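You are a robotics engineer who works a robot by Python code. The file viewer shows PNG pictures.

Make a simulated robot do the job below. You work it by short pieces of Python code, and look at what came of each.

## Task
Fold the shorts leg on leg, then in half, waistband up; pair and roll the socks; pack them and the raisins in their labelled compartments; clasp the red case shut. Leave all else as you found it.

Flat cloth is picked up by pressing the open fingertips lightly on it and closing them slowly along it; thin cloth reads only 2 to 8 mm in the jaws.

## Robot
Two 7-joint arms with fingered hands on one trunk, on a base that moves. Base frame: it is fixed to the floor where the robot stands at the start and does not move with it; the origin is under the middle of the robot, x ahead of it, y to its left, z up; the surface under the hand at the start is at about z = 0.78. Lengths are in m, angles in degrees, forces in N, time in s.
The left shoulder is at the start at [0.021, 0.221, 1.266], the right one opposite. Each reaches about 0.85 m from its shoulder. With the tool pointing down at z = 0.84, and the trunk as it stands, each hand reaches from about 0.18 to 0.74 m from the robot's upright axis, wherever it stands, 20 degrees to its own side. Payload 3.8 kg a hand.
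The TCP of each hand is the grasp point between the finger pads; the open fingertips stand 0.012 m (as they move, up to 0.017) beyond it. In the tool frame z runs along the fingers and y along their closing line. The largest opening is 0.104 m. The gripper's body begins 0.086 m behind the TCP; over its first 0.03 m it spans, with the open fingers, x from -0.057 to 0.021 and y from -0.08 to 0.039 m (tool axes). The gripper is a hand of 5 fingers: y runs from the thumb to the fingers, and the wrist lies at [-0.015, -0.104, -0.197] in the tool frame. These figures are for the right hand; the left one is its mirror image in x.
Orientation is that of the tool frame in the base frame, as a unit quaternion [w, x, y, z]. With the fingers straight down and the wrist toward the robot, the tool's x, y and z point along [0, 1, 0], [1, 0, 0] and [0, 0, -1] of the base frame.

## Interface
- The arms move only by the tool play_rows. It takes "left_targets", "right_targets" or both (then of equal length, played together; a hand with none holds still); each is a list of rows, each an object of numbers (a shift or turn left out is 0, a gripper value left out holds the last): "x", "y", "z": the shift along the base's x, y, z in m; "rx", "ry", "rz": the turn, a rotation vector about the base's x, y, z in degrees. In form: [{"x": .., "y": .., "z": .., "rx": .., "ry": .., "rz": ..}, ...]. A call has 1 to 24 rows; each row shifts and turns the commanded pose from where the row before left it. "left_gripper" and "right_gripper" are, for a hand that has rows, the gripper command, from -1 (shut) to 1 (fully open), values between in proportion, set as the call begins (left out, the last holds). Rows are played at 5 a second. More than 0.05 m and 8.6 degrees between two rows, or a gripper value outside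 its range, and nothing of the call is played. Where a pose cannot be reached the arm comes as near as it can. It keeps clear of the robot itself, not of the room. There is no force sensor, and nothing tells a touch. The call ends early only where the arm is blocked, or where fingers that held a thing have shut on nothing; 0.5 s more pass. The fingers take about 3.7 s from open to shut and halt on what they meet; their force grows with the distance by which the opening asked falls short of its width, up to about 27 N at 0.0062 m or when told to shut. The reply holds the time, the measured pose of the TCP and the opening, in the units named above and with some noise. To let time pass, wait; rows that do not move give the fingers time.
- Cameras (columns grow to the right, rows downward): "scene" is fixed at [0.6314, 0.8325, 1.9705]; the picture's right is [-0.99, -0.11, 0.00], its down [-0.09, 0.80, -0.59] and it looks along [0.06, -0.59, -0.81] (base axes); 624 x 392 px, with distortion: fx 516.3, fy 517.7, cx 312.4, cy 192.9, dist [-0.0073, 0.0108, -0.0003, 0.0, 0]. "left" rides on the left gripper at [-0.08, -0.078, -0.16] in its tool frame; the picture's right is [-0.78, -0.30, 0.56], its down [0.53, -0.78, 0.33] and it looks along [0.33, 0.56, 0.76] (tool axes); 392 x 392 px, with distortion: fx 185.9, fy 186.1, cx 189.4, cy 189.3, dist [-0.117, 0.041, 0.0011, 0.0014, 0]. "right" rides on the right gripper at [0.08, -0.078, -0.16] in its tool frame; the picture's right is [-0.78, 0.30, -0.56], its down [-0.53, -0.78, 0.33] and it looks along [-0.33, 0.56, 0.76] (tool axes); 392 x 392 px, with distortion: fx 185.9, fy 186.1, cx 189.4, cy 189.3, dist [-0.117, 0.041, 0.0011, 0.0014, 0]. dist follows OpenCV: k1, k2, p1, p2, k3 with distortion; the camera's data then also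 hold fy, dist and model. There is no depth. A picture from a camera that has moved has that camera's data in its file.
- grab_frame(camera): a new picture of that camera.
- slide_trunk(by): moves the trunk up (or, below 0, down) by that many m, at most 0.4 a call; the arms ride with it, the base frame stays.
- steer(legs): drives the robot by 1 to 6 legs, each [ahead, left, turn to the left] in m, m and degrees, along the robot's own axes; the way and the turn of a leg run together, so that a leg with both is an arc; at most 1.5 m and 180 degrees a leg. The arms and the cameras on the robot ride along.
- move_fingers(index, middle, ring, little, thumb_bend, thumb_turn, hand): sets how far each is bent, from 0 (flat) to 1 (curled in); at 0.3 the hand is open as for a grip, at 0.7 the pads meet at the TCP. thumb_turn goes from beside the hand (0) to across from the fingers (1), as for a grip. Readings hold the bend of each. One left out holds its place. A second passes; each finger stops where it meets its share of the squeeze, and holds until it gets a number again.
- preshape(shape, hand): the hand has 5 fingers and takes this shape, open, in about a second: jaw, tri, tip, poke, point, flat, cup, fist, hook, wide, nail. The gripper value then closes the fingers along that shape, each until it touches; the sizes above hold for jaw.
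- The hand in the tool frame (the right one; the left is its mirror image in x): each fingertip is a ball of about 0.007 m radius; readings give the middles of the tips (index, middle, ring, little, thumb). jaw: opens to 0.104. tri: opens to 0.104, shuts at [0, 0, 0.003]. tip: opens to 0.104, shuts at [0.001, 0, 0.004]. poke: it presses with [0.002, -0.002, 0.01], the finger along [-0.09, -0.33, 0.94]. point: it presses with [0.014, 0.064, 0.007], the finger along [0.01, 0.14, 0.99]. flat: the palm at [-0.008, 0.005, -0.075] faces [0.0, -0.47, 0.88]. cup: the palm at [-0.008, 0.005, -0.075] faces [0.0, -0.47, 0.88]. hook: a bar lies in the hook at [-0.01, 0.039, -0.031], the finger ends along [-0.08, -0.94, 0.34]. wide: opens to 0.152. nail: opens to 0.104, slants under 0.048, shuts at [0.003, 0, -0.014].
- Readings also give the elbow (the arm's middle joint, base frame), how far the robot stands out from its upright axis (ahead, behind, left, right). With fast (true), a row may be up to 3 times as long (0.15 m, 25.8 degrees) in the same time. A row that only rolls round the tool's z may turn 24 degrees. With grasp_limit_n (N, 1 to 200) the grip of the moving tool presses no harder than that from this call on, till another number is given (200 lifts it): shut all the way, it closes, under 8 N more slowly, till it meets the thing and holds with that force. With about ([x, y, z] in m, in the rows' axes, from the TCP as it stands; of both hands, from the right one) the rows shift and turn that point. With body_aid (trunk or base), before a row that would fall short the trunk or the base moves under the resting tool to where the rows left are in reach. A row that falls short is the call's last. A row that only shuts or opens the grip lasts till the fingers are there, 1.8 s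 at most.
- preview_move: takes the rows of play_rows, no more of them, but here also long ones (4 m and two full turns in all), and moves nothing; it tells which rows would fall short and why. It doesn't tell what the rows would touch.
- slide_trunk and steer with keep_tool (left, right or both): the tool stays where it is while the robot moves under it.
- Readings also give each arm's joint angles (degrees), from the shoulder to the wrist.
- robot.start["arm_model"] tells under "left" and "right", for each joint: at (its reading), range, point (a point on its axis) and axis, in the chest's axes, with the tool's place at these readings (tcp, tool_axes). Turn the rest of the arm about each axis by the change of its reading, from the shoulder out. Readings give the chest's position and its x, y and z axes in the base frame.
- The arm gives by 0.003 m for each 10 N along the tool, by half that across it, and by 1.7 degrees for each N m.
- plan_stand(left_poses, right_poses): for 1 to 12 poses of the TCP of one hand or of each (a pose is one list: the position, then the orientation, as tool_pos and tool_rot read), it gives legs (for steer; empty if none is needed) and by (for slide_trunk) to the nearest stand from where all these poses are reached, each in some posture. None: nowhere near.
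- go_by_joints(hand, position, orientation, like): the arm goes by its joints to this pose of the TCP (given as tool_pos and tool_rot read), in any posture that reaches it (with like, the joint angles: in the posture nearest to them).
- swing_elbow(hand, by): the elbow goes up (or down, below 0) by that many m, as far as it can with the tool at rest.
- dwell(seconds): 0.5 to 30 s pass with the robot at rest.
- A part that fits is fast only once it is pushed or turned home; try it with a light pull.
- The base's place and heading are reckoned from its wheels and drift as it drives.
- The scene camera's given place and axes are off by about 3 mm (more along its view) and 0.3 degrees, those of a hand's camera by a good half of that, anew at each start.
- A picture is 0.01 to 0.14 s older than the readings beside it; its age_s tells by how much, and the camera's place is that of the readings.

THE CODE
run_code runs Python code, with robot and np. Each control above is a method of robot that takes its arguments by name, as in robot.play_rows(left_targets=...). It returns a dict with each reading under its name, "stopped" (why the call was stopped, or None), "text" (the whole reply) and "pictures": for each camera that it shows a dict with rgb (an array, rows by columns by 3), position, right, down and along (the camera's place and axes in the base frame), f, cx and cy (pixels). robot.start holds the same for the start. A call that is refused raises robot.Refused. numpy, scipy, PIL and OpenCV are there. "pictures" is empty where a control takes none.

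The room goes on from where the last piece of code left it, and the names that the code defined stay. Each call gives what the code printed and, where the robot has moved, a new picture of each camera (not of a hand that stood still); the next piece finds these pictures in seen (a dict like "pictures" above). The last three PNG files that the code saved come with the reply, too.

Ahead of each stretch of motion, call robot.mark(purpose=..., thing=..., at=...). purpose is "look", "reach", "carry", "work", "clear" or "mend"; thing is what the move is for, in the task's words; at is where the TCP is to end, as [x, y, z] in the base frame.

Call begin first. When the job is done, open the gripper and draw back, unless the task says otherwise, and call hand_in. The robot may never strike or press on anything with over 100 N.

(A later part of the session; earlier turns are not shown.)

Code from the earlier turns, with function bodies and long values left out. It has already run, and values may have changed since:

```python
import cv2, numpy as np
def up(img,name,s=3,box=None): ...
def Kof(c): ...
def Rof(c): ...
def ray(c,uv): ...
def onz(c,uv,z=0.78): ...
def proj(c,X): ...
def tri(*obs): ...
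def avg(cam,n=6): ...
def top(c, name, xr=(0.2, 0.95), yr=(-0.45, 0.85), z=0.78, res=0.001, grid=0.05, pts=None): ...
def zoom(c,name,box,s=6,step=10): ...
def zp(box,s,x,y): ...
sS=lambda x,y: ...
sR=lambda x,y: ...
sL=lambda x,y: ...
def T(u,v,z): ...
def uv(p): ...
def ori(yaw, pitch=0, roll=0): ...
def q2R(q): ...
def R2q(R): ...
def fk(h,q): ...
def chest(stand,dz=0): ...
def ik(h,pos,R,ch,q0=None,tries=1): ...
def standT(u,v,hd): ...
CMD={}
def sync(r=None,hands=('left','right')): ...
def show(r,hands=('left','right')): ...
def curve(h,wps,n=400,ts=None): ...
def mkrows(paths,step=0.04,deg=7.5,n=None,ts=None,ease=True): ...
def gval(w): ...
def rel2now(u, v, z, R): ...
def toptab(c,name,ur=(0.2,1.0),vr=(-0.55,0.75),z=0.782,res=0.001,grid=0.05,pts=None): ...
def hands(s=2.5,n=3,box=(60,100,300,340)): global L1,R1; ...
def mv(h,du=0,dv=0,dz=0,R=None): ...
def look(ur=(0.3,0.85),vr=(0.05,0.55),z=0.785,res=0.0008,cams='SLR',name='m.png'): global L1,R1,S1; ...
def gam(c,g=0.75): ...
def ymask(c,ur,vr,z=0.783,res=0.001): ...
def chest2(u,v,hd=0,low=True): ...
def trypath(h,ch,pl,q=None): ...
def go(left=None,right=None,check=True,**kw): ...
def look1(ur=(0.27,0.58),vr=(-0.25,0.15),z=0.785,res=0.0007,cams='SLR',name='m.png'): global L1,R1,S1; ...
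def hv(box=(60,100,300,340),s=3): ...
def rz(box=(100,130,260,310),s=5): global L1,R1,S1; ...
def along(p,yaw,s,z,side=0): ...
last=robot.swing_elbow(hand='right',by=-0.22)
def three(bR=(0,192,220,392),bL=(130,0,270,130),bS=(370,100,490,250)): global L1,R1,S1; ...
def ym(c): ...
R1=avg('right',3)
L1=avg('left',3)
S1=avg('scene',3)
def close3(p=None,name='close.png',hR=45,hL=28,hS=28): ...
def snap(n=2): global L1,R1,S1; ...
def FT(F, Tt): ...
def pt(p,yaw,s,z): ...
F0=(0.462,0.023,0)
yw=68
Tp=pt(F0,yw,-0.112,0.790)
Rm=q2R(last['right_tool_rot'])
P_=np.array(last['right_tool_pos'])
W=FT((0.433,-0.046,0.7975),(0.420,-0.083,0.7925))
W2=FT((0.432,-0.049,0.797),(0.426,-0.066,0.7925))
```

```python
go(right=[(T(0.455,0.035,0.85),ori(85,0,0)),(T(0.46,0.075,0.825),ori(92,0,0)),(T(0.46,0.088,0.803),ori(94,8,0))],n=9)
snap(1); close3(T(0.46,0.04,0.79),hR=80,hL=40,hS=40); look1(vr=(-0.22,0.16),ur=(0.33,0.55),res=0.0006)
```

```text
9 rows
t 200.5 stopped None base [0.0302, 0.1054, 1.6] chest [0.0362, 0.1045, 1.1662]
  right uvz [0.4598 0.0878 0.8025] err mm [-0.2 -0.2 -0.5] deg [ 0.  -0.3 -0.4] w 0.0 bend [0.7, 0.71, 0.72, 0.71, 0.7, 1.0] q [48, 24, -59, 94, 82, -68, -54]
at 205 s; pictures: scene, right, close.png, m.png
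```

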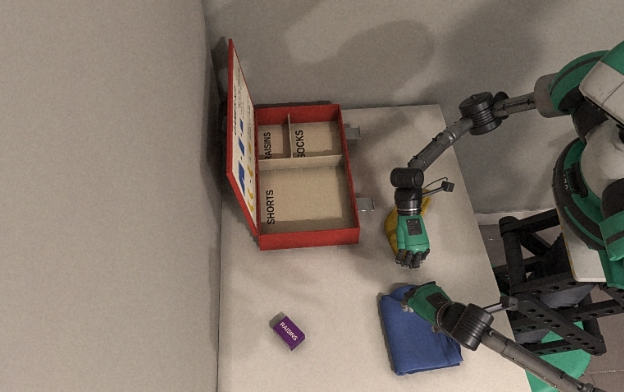

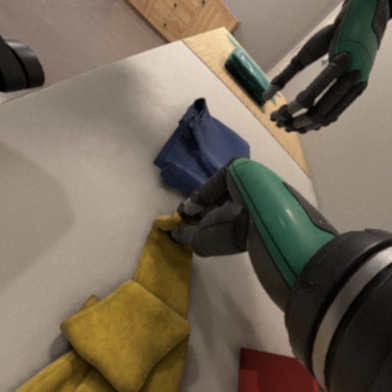

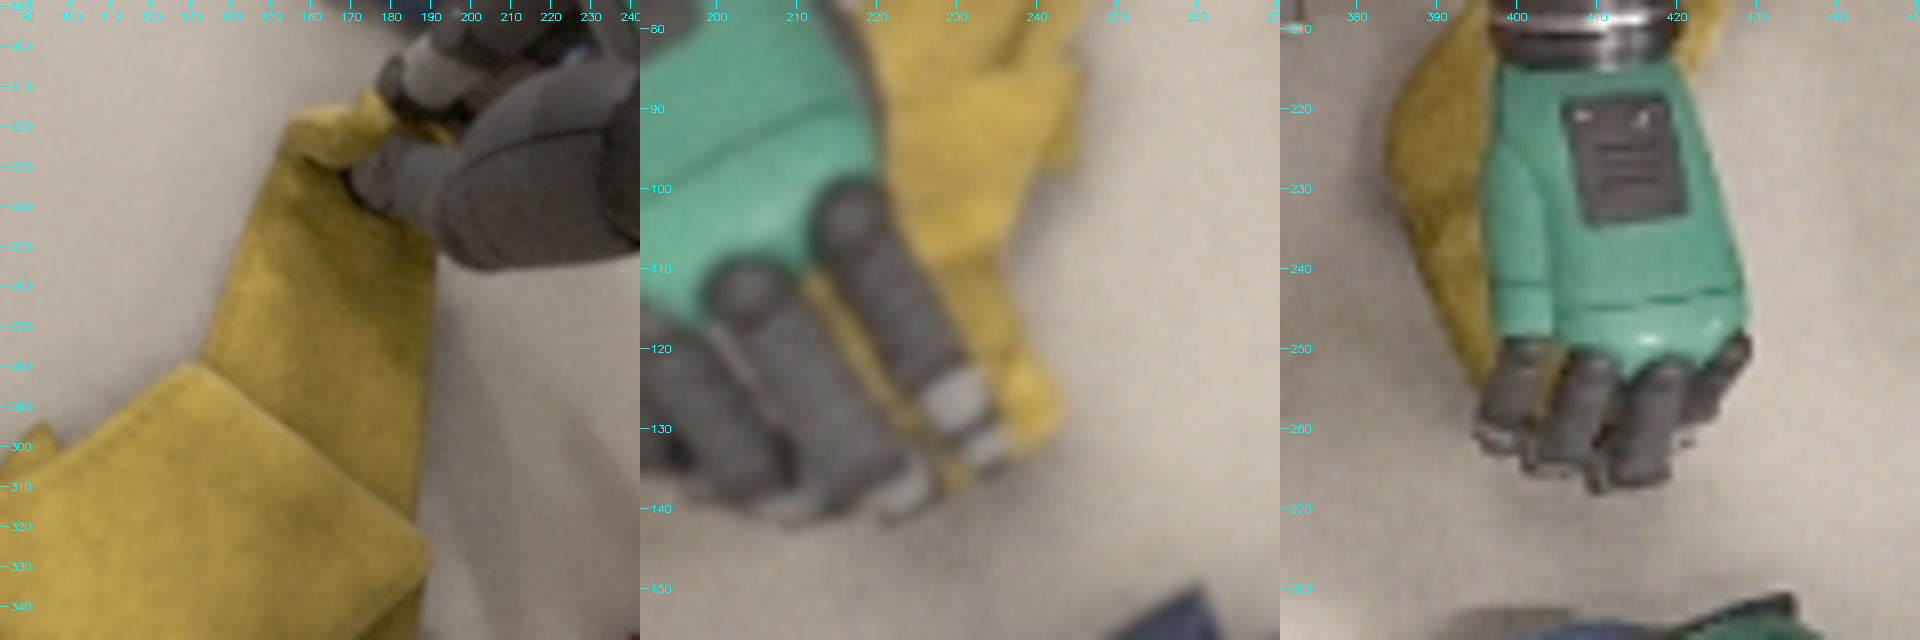

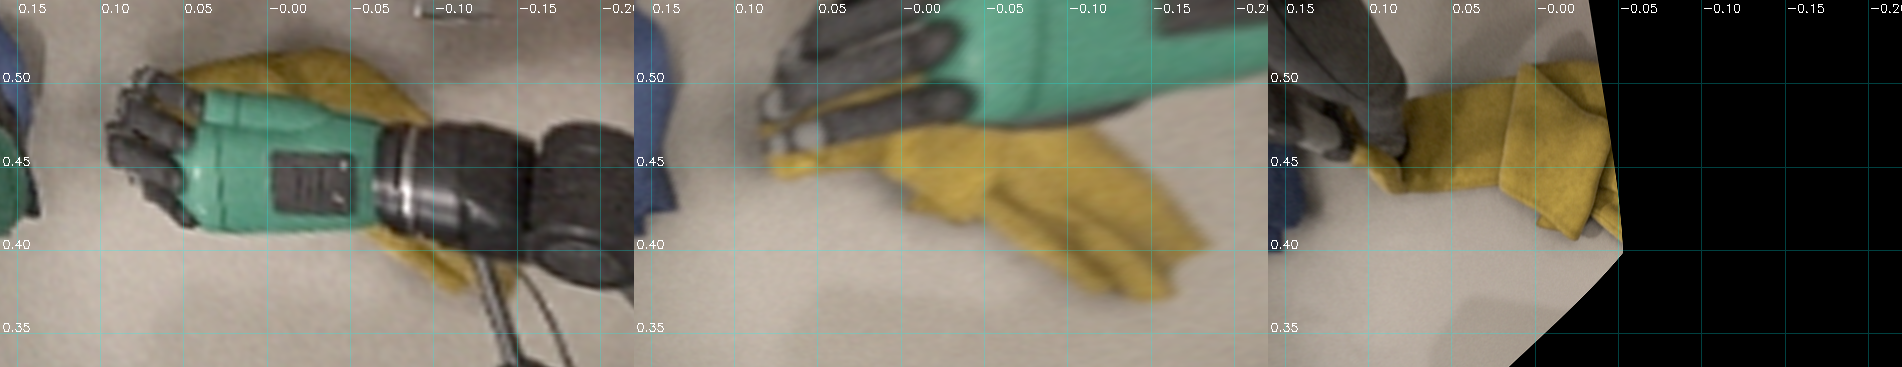

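```python
robot.mark(purpose='work',thing='socks',at=[float(x) for x in T(0.46,0.065,0.8)])
go(right=[(T(0.46,0.082,0.802),ori(94,30,0)),(T(0.461,0.068,0.801),ori(93,50,0))],n=7,quiet=True)
W=[FT((0.461,0.076,0.803),(0.462,0.056,0.7915)),FT((0.461,0.074,0.799),(0.462,0.043,0.7915)),FT((0.461,0.070,0.7925),(0.463,0.030,0.792))]
print([w[1:] for w in W])
go(right=[w[0] for w in W],ts=[1,2,3],rw=W[-1][1],n=8,ease=False)
snap(1); close3(T(0.46,0.05,0.79),hR=60,hL=40,hS=40)
```

```text
[(np.float64(0.008592206477511024), np.float64(92.9), np.float64(32.8)), (np.float64(0.01741002977121773), np.float64(91.8), np.float64(15.4)), (np.float64(0.025553089768456043), np.float64(92.9), np.float64(2.1))]
8 rows
t 210.3 stopped None base [0.0302, 0.1054, 1.5] chest [0.0364, 0.1049, 1.1658]
  right uvz [0.4616 0.0495 0.7951] err mm [-0.4 -0.3 -0.6] deg [-0.  -0.3 -0.3] w 0.027 bend [0.6, 0.6, 0.6, 0.6, 0.59, 1.0] q [50, 28, -59, 95, 79, -71, -52]
at 210 s; pictures: scene, right, close.png
```

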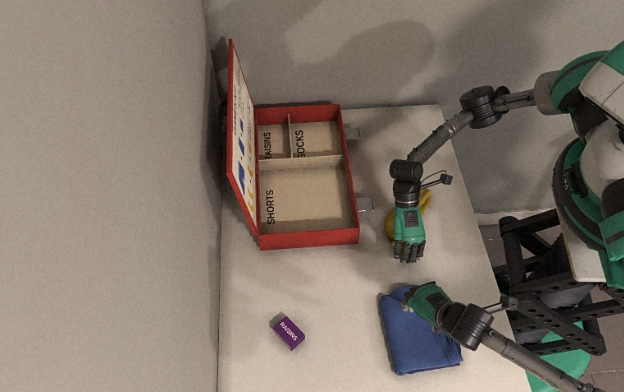

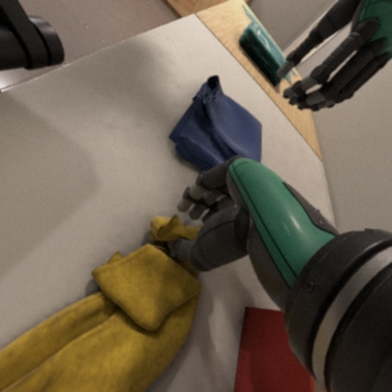

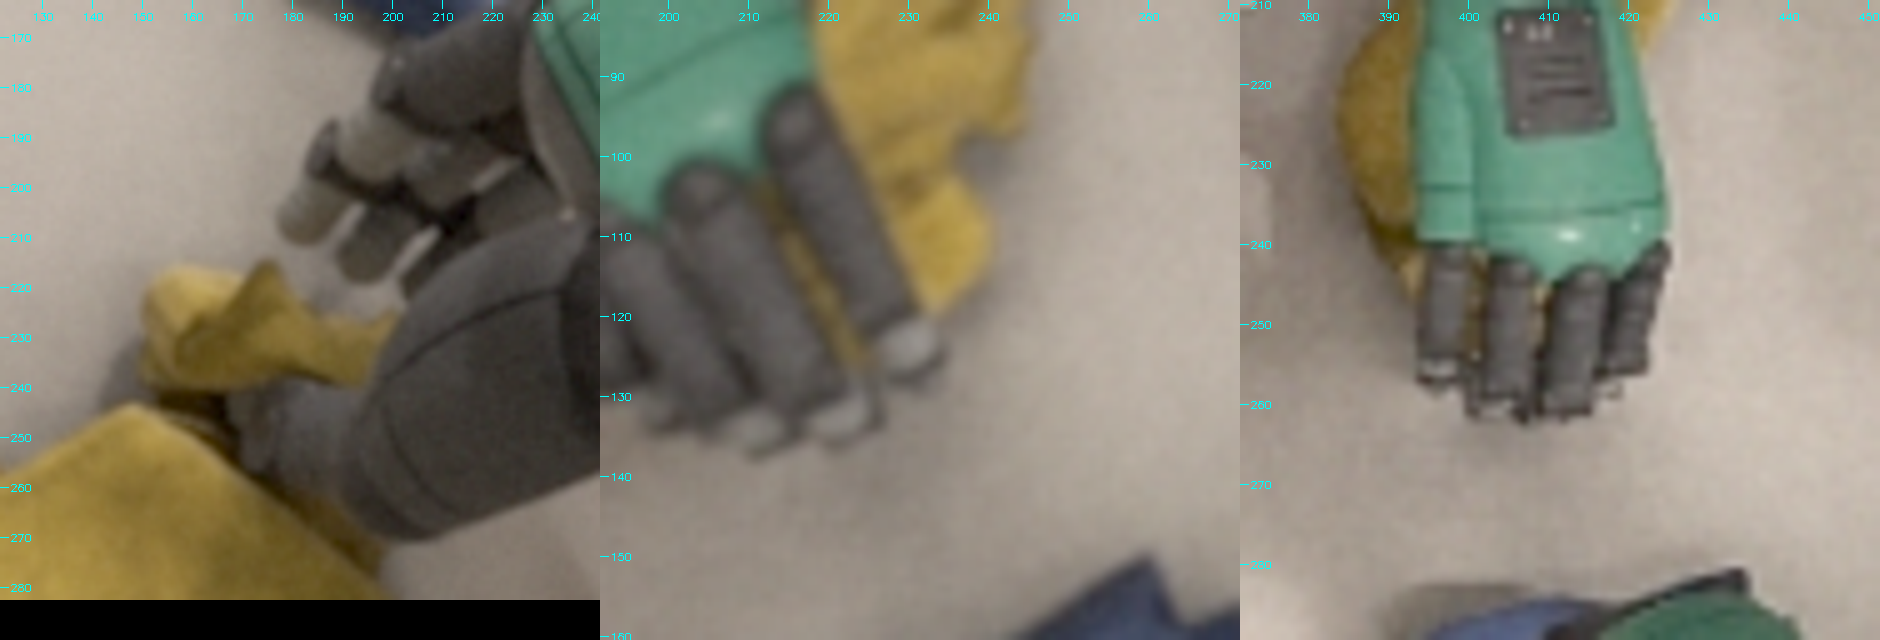

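```python
snap(3)
Rm=q2R(last['right_tool_rot']); P_=np.array(last['right_tool_pos'])
print([uv(P_+Rm.apply(t)).tolist() for t in last['right_fingertips']], uv(R1['position']))
for nm,px in (('horn',(174.5,215)),('rear left',(157,216)),('left end',(150,226)),('front left',(152,240)),('notch',(186,227)),('A crease L',(148,243.5)),('A crease R',(200,281)),('A apex L',(93,273)),('A apex R',(150,330))):
    print(nm,[uv(onz(R1,px,z))[:2].tolist() for z in (0.785,0.795,0.805)])
zoom(gam(R1,0.6),'b.png',(80,185,220,340),7)
```

```text
[[0.4544, 0.0693, 0.7913], [0.4719, 0.0696, 0.7922], [0.4875, 0.0713, 0.7952], [0.5036, 0.0731, 0.8088], [0.4633, 0.0285, 0.7916]] [ 0.3846 -0.0378  0.9521]
horn [[0.4501, 0.0566], [0.4462, 0.051], [0.4423, 0.0453]]
rear left [[0.433, 0.0443], [0.4301, 0.0394], [0.4272, 0.0345]]
left end [[0.4312, 0.0312], [0.4284, 0.0271], [0.4256, 0.023]]
front left [[0.4391, 0.0203], [0.4359, 0.0168], [0.4326, 0.0133]]
notch [[0.4682, 0.0521], [0.4632, 0.0468], [0.4582, 0.0414]]
A crease L [[0.437, 0.0154], [0.4339, 0.0122], [0.4308, 0.009]]
A crease R [[0.5055, 0.008], [0.4983, 0.0052], [0.491, 0.0025]]
A apex L [[0.4069, -0.0269], [0.4056, -0.0275], [0.4042, -0.0282]]
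A apex R [[0.4706, -0.0472], [0.4654, -0.0467], [0.4603, -0.0461]]
at 210 s; pictures: b.png
```

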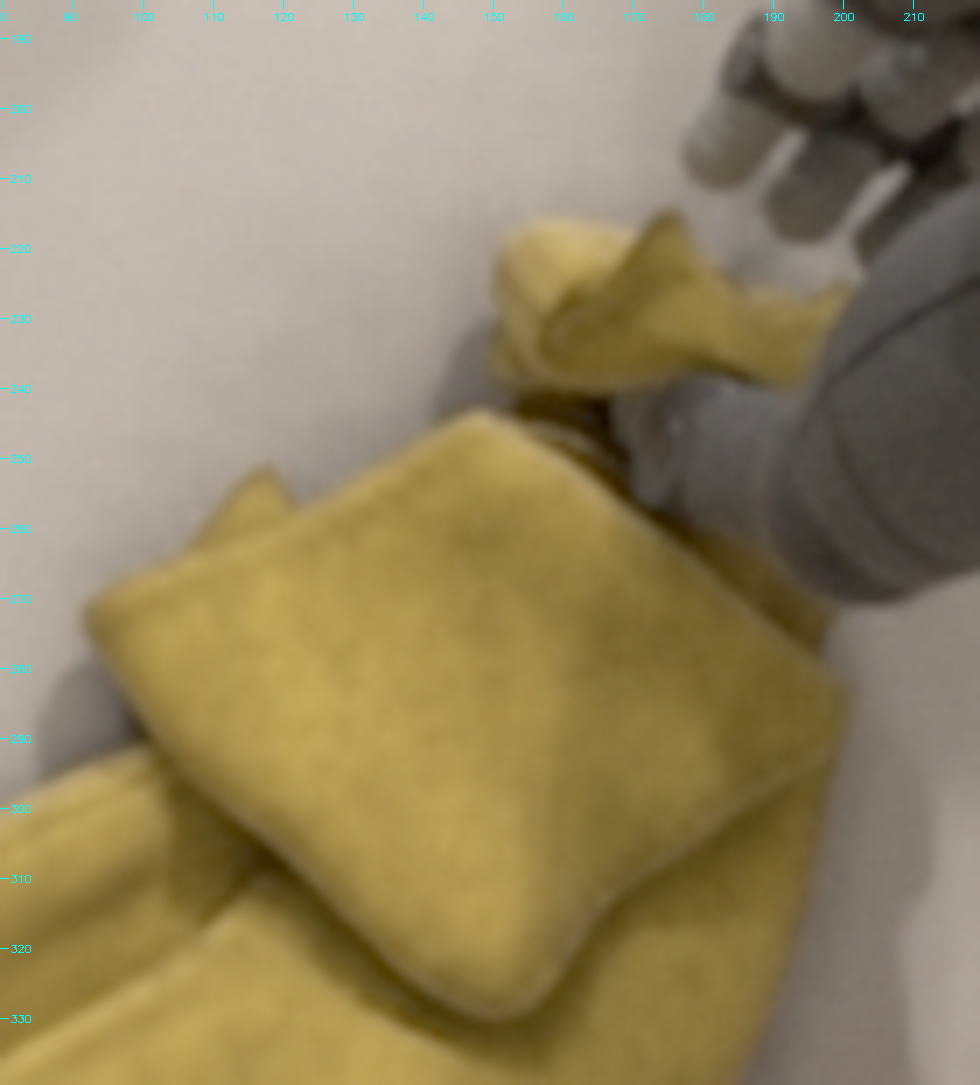

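```python
snap(2)
hands()
from PIL import Image
Image.fromarray(np.clip(R1['rgb'],0,255).astype(np.uint8)).resize((980,980),Image.BICUBIC).save('r.png')
Image.fromarray(np.clip(S1['rgb'],0,255).astype(np.uint8)).resize((1248,784),Image.BICUBIC).save('s.png')
Image.fromarray(np.clip(L1['rgb'],0,255).astype(np.uint8)).resize((980,980),Image.BICUBIC).save('l.png')
```

```text
at 210 s; pictures: r.png, s.png, l.png
```

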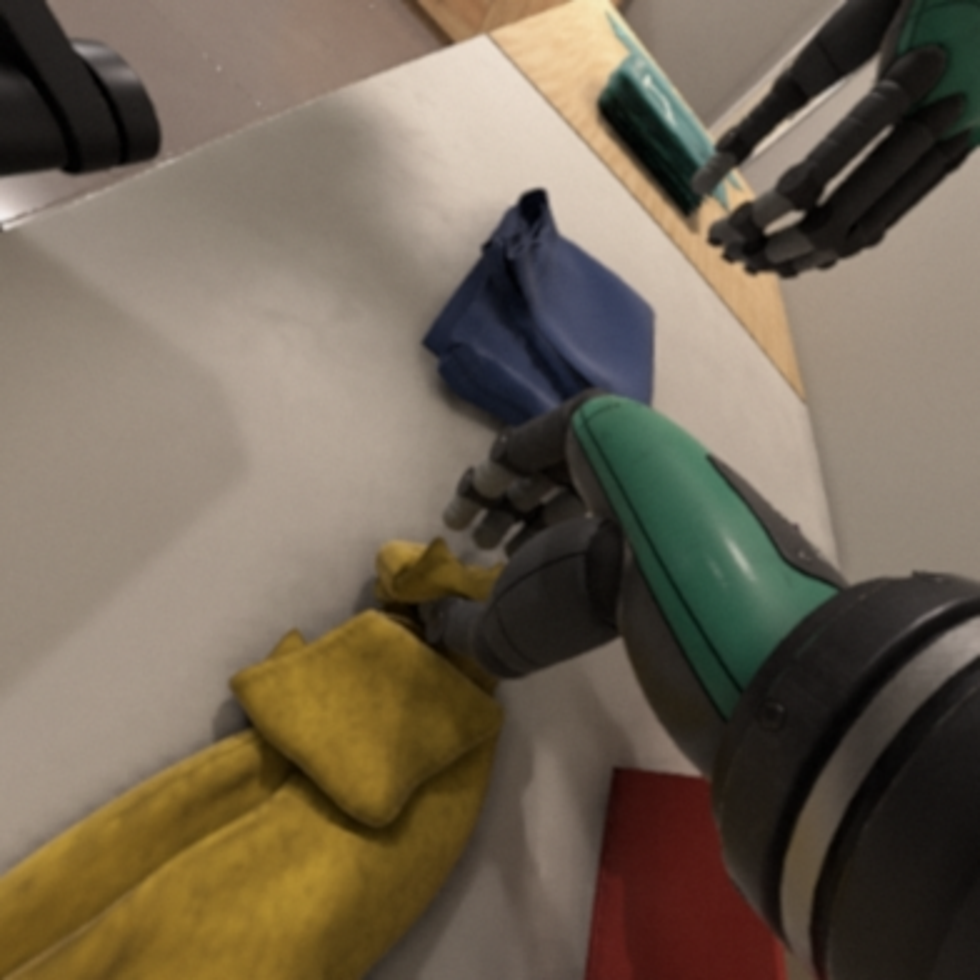

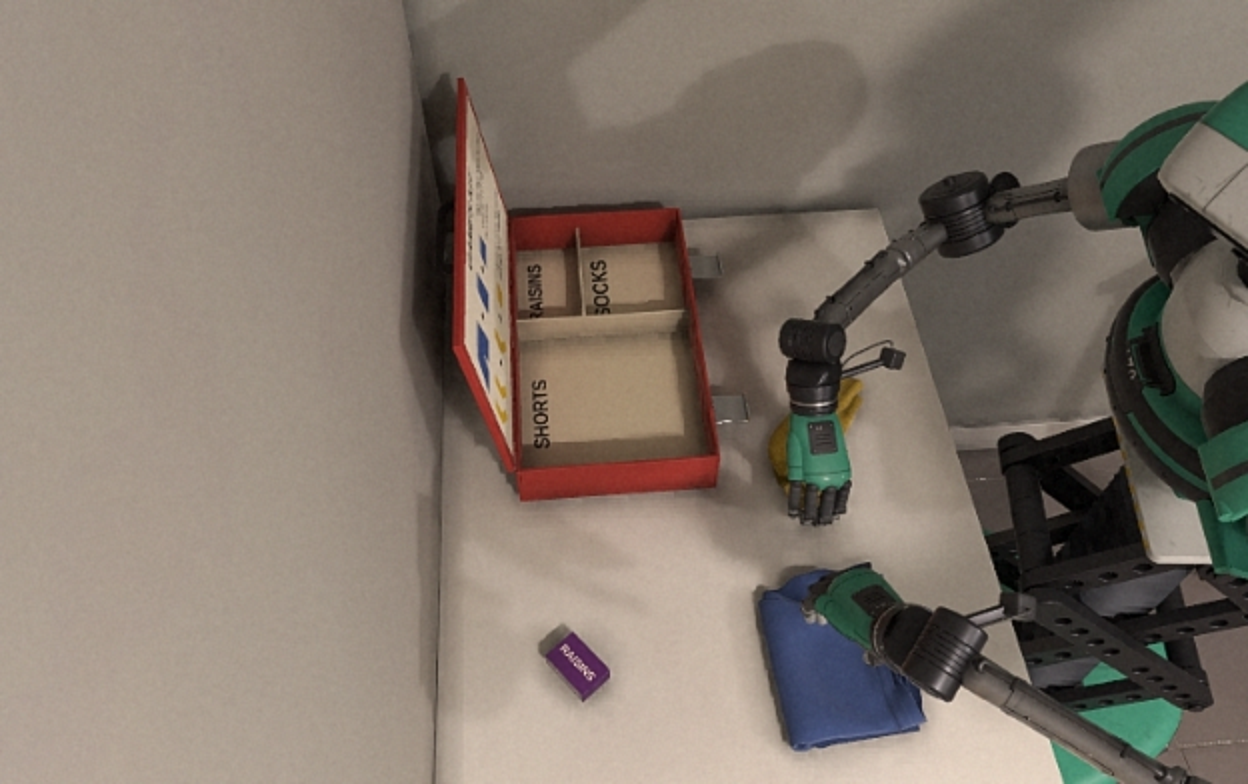

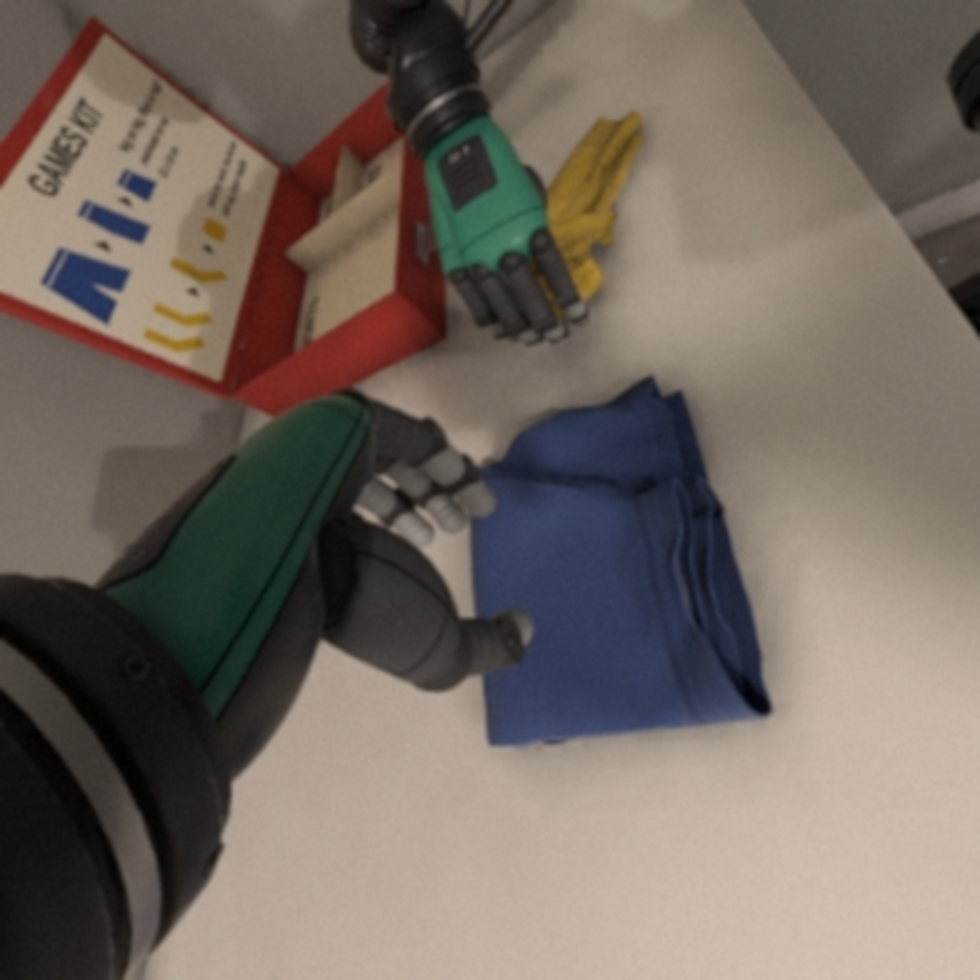

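```python
snap(3)
a=zoom(gam(R1,0.7),None,(80,190,220,340),6)
b=zoom(gam(L1,0.7),None,(200,40,270,140),9)
Image.fromarray(np.hstack([a,b])).save('h.png')
toptab(gam(R1),'m.png',(0.32,0.56),(-0.22,0.12),0.785,0.0004,0.02)
print({k:last[k] for k in last if k not in('pictures','text')})
```

```text
{'stopped': None, 'time_s': 210.3, 'left_tool_pos': [0.4287, 0.3647, 0.9102], 'left_tool_rot': [0.002, 0.968, 0.25, 0.001], 'left_width': 0.0425, 'left_shape': 'jaw', 'left_bend': [0.54, 0.54, 0.54, 0.54, 0.54, 1.0], 'left_fingertips': [[-0.0064, 0.0286, 0.0039], [0.0116, 0.0278, 0.004], [0.0268, 0.0297, 0.0001], [0.0423, 0.0302, -0.0127], [-0.0009, -0.0286, 0.0028]], 'left_joint angles': [74.4, 87.8, -76.3, 122.4, 105.6, -50.8, -36.5], 'left_elbow': [0.103, 0.618, 1.152], 'right_tool_pos': [0.4437, 0.1367, 0.7951], 'right_tool_rot': [0.0, -0.118, 0.993, 0.018], 'right_width': 0.027, 'right_shape': 'jaw', 'right_bend': [0.6, 0.6, 0.6, 0.6, 0.59, 1.0], 'right_fingertips': [[0.0064, 0.0199, 0.0045], [-0.0111, 0.0195, 0.0036], [-0.0268, 0.0206, 0.0008], [-0.043, 0.0222, -0.0127], [-0.0007, -0.0212, 0.0027]], 'right_joint angles': [49.5, 27.7, -59.1, 95.4, 79.3, -70.8, -52.2], 'right_elbow': [0.2769, -0.2241, 0.971], "right joints allow a turn about the tool's z of": [150.0, -140.0], 'trunk travel left (down, up)': [-0.238, 0.218], 'robot x, y, heading': [0.0302, 0.1054, 1.5], 'stands out': [0.51, 0.34, 0.58, 0.41], 'chest position': [0.0364, 0.1049, 1.1658], 'chest axes': [[0.9917, 0.0233, -0.1261], [-0.0235, 0.9997, -0.0003], [0.126, 0.0033, 0.992]]}
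at 210 s; pictures: h.png, m.png
```

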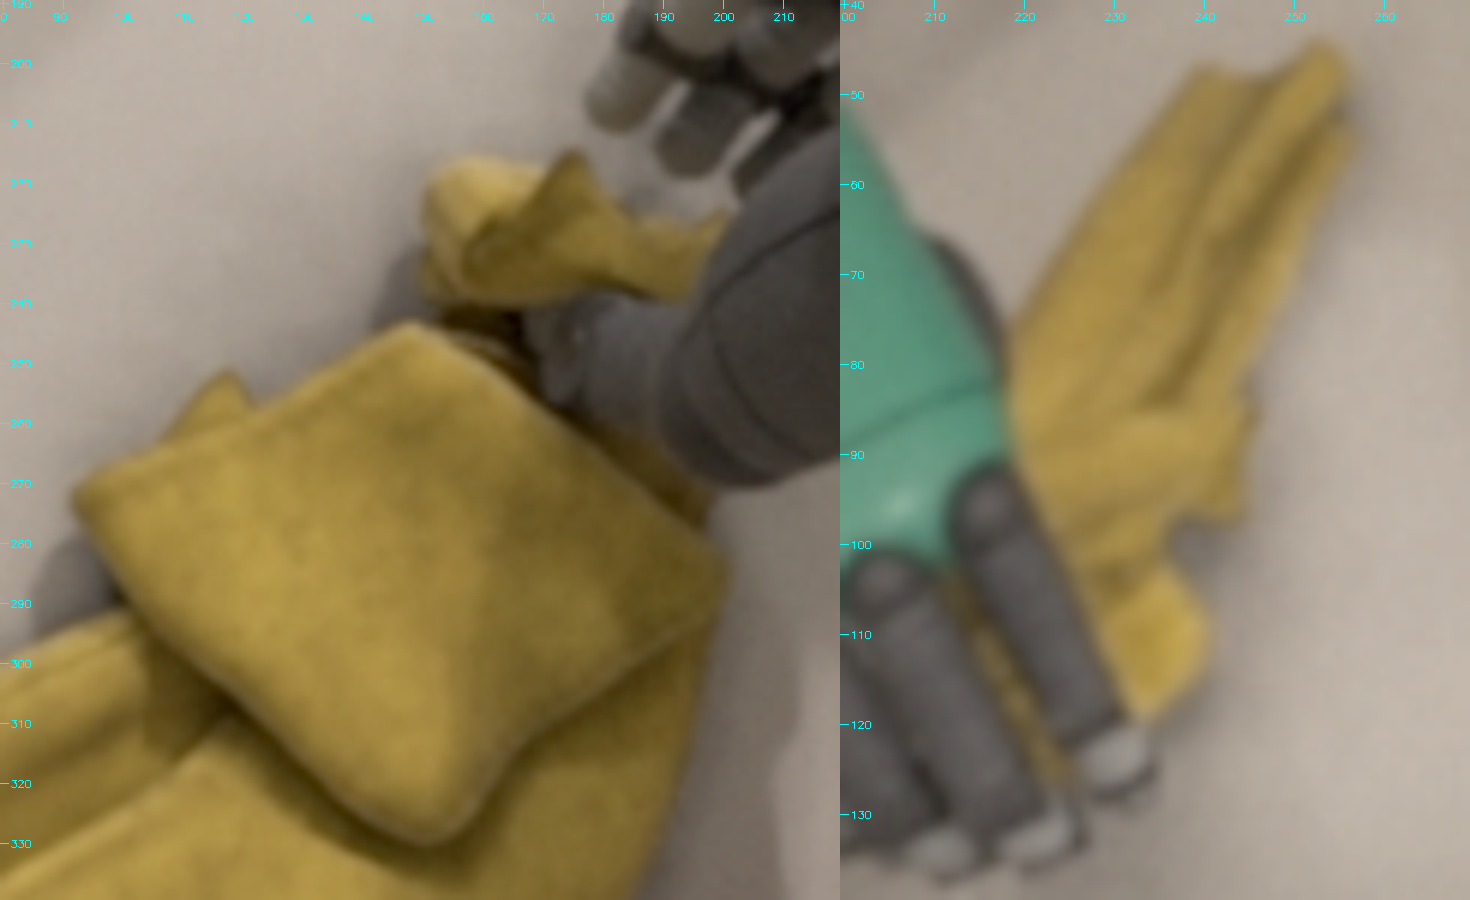

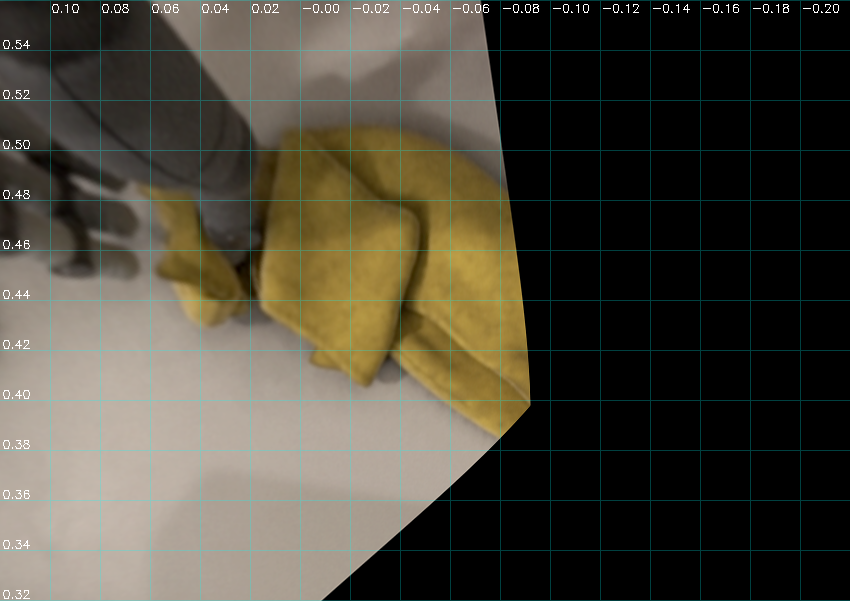

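```python
W=[FT((0.460,0.066,0.800),(0.463,0.028,0.815)),
FT((0.457,0.097,0.798),(0.460,0.059,0.813)),
FT((0.457,0.096,0.791),(0.460,0.055,0.797)),
FT((0.457,0.076,0.7868),(0.460,0.035,0.7915))]
for w in W: print(w[1:],uv(w[0][0]))
robot.mark(purpose='reach',thing='socks',at=W[-1][0][0].tolist())
go(right=[w[0] for w in W],n=12)
rz()
```

```text
(np.float64(0.026463398296528037), np.float64(94.5), np.float64(-20.0)) [0.4614 0.0482 0.8108]
(np.float64(0.026463398296528037), np.float64(94.5), np.float64(-20.0)) [0.4584 0.0792 0.8088]
(np.float64(0.027045156155682003), np.float64(94.2), np.float64(-6.9)) [0.4585 0.0759 0.7975]
(np.float64(0.026877409295411436), np.float64(94.2), np.float64(-5.1)) [0.4585 0.0558 0.7926]
12 rows
t 213.2 stopped None base [0.0302, 0.1054, 1.6] chest [0.0365, 0.104, 1.1662]
  right uvz [0.4581 0.0548 0.793 ] err mm [-0.4 -1.   0.4] deg [ 0.2 -0.1 -0.2] w 0.0267 bend [0.6, 0.6, 0.6, 0.6, 0.6, 1.0] q [53, 25, -64, 95, 74, -74, -47]
at 213 s; pictures: scene, right, h.png
```

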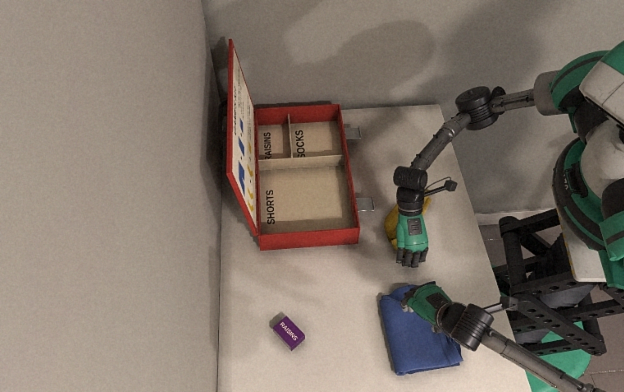

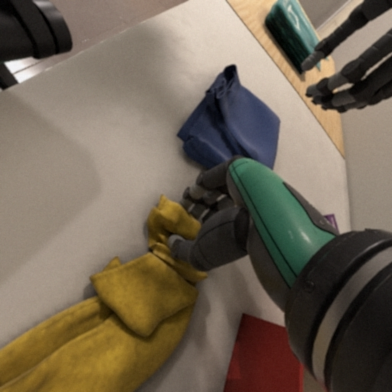

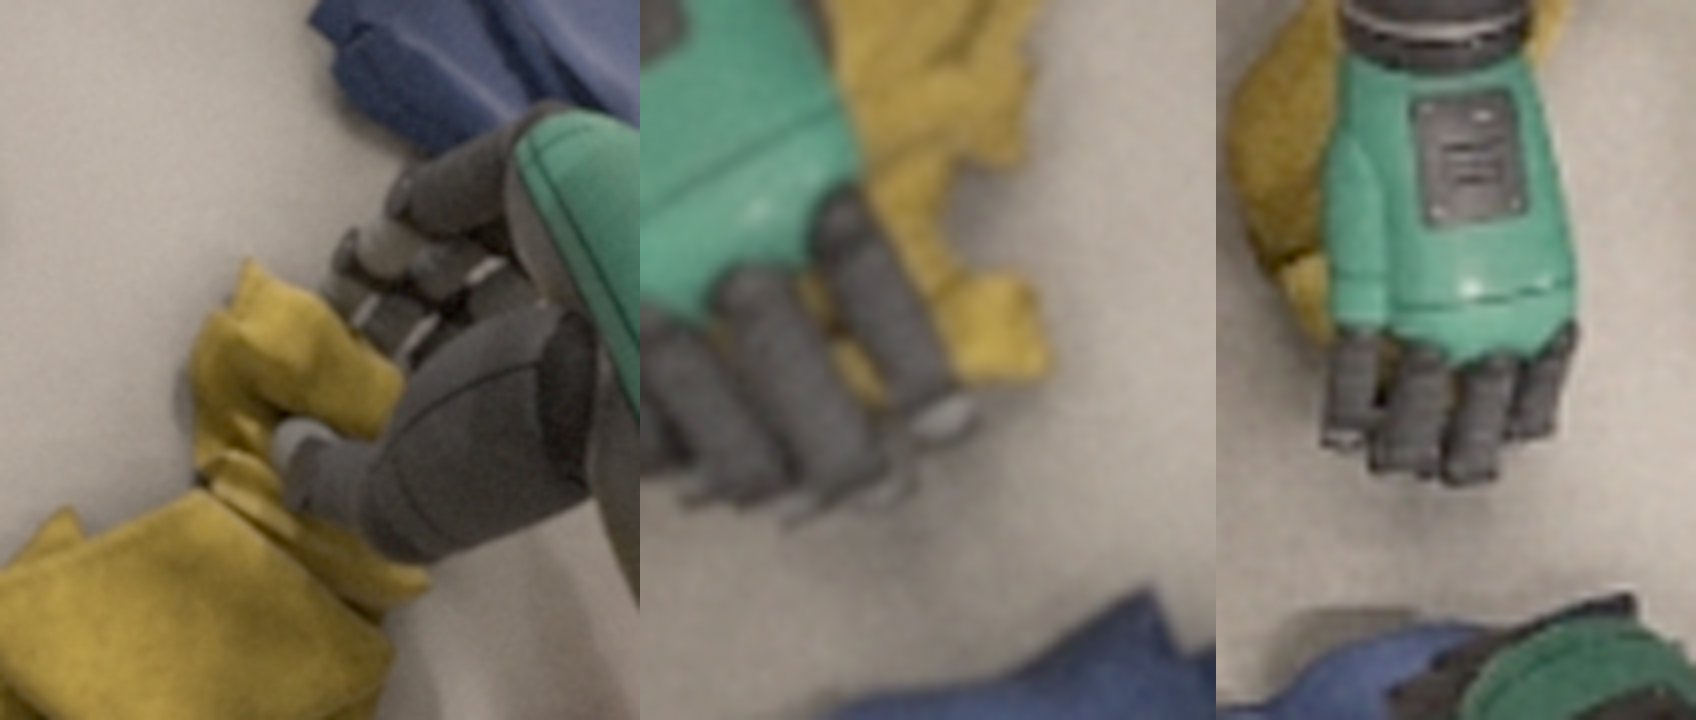

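```python
snap(3)
a=zoom(gam(R1,0.7),None,(120,175,220,300),8)
b=zoom(gam(L1,0.7),None,(205,70,255,150),12)
H=max(a.shape[0],b.shape[0])
Image.fromarray(np.hstack([np.pad(i,((0,H-i.shape[0]),(0,0),(0,0))) for i in (a,b)])).save('h.png')
toptab(gam(R1),'m.png',(0.36,0.56),(-0.1,0.12),0.787,0.0003,0.02)
```

```text
at 213 s; pictures: h.png, m.png
```

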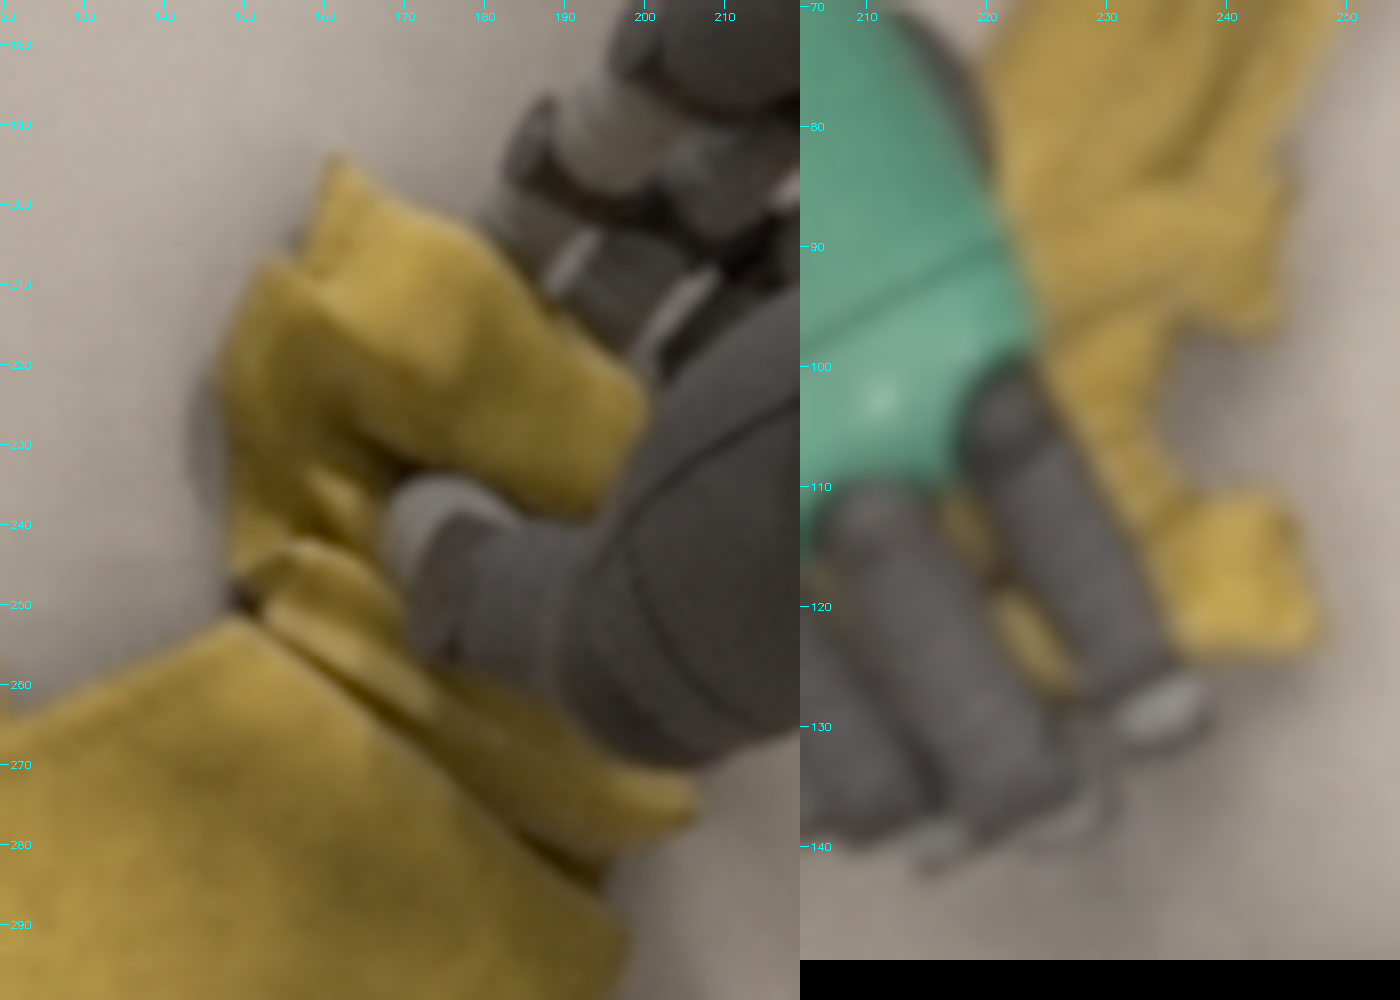

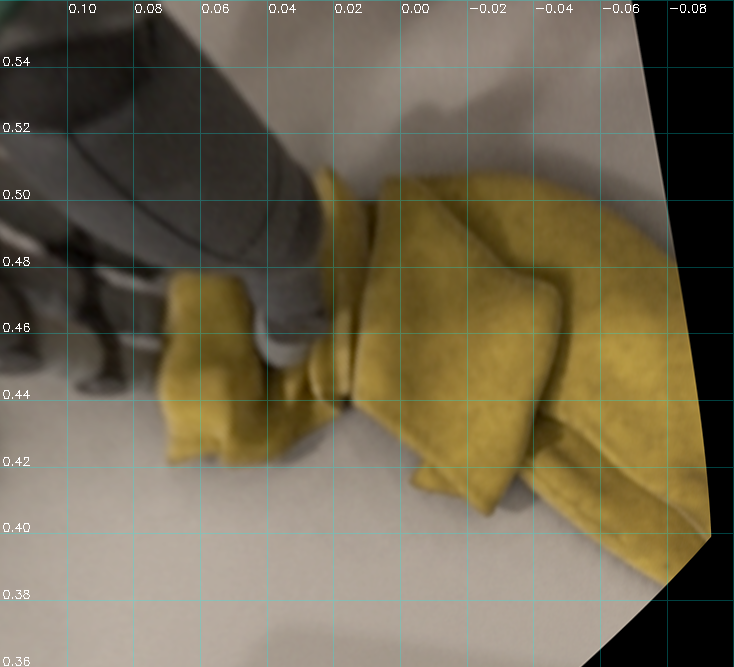

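```python
for a,b in (((161.5,194),(247.5,123)),((153,206),(243,111)),((153,206),(246,113)),((149,251),(236,95.5)),((150,244),(235,99))):
    X,e=tri((R1,a),(L1,b)); print(a,b,uv(X),e)
p,R=CMD['right']; ft=np.array(last['right_fingertips']); P=np.array(last['right_tool_pos'])+q2R(last['right_tool_rot']).apply(ft)
for q in P: print(uv(q),proj(R1,q).round(1),proj(L1,q).round(1))
print(uv(R1['position']),uv(L1['position']))
for z in (0.782,0.79,0.8,0.81): print(z,uv(onz(R1,(161.5,194),z)),uv(onz(L1,(247.5,123),z)))
```

```text
(161.5, 194) (247.5, 123) [0.4272 0.0696 0.7877] [0.006, 0.006]
(153, 206) (243, 111) [0.4255 0.0487 0.8002] [0.0081, 0.0081]
(153, 206) (246, 113) [0.4244 0.0507 0.7946] [0.0058, 0.0058]
(149, 251) (236, 95.5) [0.4343 0.0108 0.8103] [0.0031, 0.0031]
(150, 244) (235, 99) [0.4357 0.0165 0.8075] [0.0056, 0.0056]
[0.4504 0.0737 0.7868] [[184.3 206.7]] [[239.8 129. ]]
[0.4678 0.0746 0.7877] [[196.8 214.6]] [[231.3 132.7]]
[0.4833 0.0772 0.7902] [[208.8 219.8]] [[223.8 136.1]]
[0.4993 0.0809 0.8038] [[227.5 223. ]] [[213.7 137. ]]
[0.4602 0.0335 0.7922] [[178.  244.3]] [[230.8 114.8]]
[ 0.382  -0.0129  0.9587] [0.3901 0.3257 1.0698]
0.782 [0.4224 0.0721 0.782 ] [0.4342 0.063  0.782 ]
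0.79 [0.4205 0.0682 0.79  ] [0.433  0.0703 0.79  ]
0.8 [0.4183 0.0634 0.8   ] [0.4314 0.0794 0.8   ]
0.81 [0.416  0.0586 0.81  ] [0.4299 0.0886 0.81  ]
at 213 s; pictures: none, as the robot has not moved
```

```python
p=T(0.456,0.046,0.7975)
robot.mark(purpose='work',thing='socks',at=T(0.455,-0.033,0.815).tolist())
go(right=[(T(0.4575,0.051,0.7935),ori(94,0)),(p,ori(94,6)),(p,ori(94,6))],rw=0,n=7,ease=False,quiet=True)
go(right=[(T(0.457,0.030,0.822),ori(92,25))],n=4)
rz()
```

```text
4 rows
t 216.7 stopped None base [0.0302, 0.1054, 1.6] chest [0.0363, 0.1043, 1.1662]
  right uvz [0.4573 0.0291 0.8224] err mm [ 0.3 -0.9  0.4] deg [ 0.4 -0.3 -0.3] w 0.0 bend [0.68, 0.71, 0.72, 0.72, 0.7, 1.0] q [39, 34, -46, 94, 102, -67, -72]
at 217 s; pictures: scene, right, h.png
```

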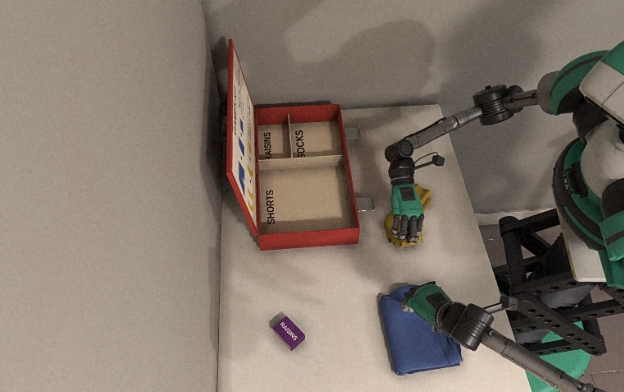

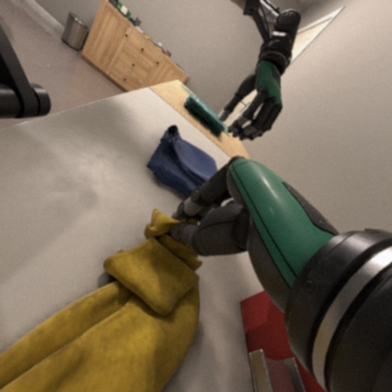

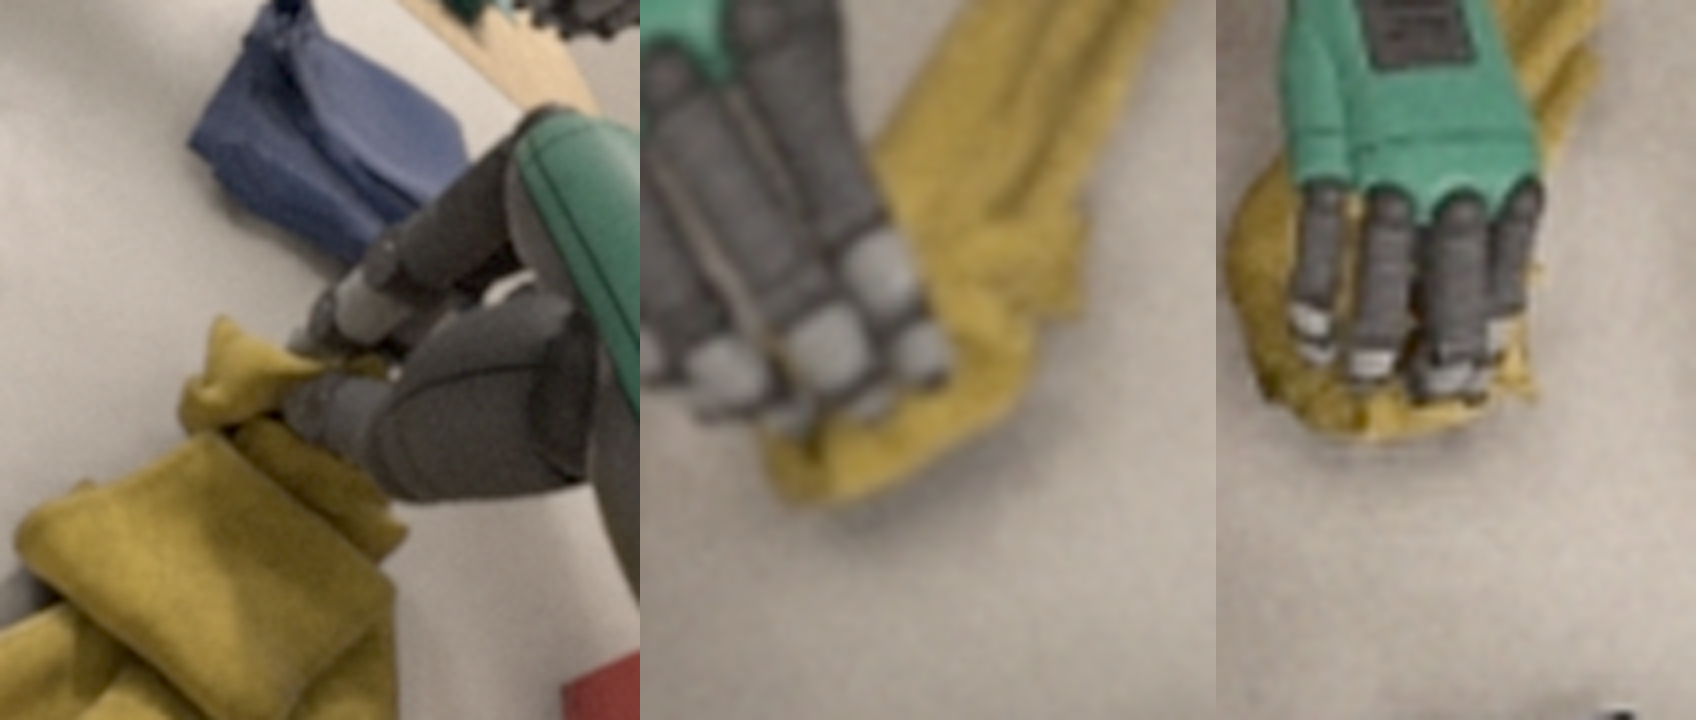

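```python
snap(3)
a=zoom(gam(R1,0.7),None,(95,190,215,320),8)
b=zoom(gam(L1,0.7),None,(195,60,255,130),12)
H=max(a.shape[0],b.shape[0])
Image.fromarray(np.hstack([np.pad(i,((0,H-i.shape[0]),(0,0),(0,0))) for i in (a,b)])).save('h.png')
toptab(gam(R1),'m.png',(0.32,0.56),(-0.16,0.12),0.79,0.0003,0.02)
```

```text
at 217 s; pictures: h.png, m.png
```

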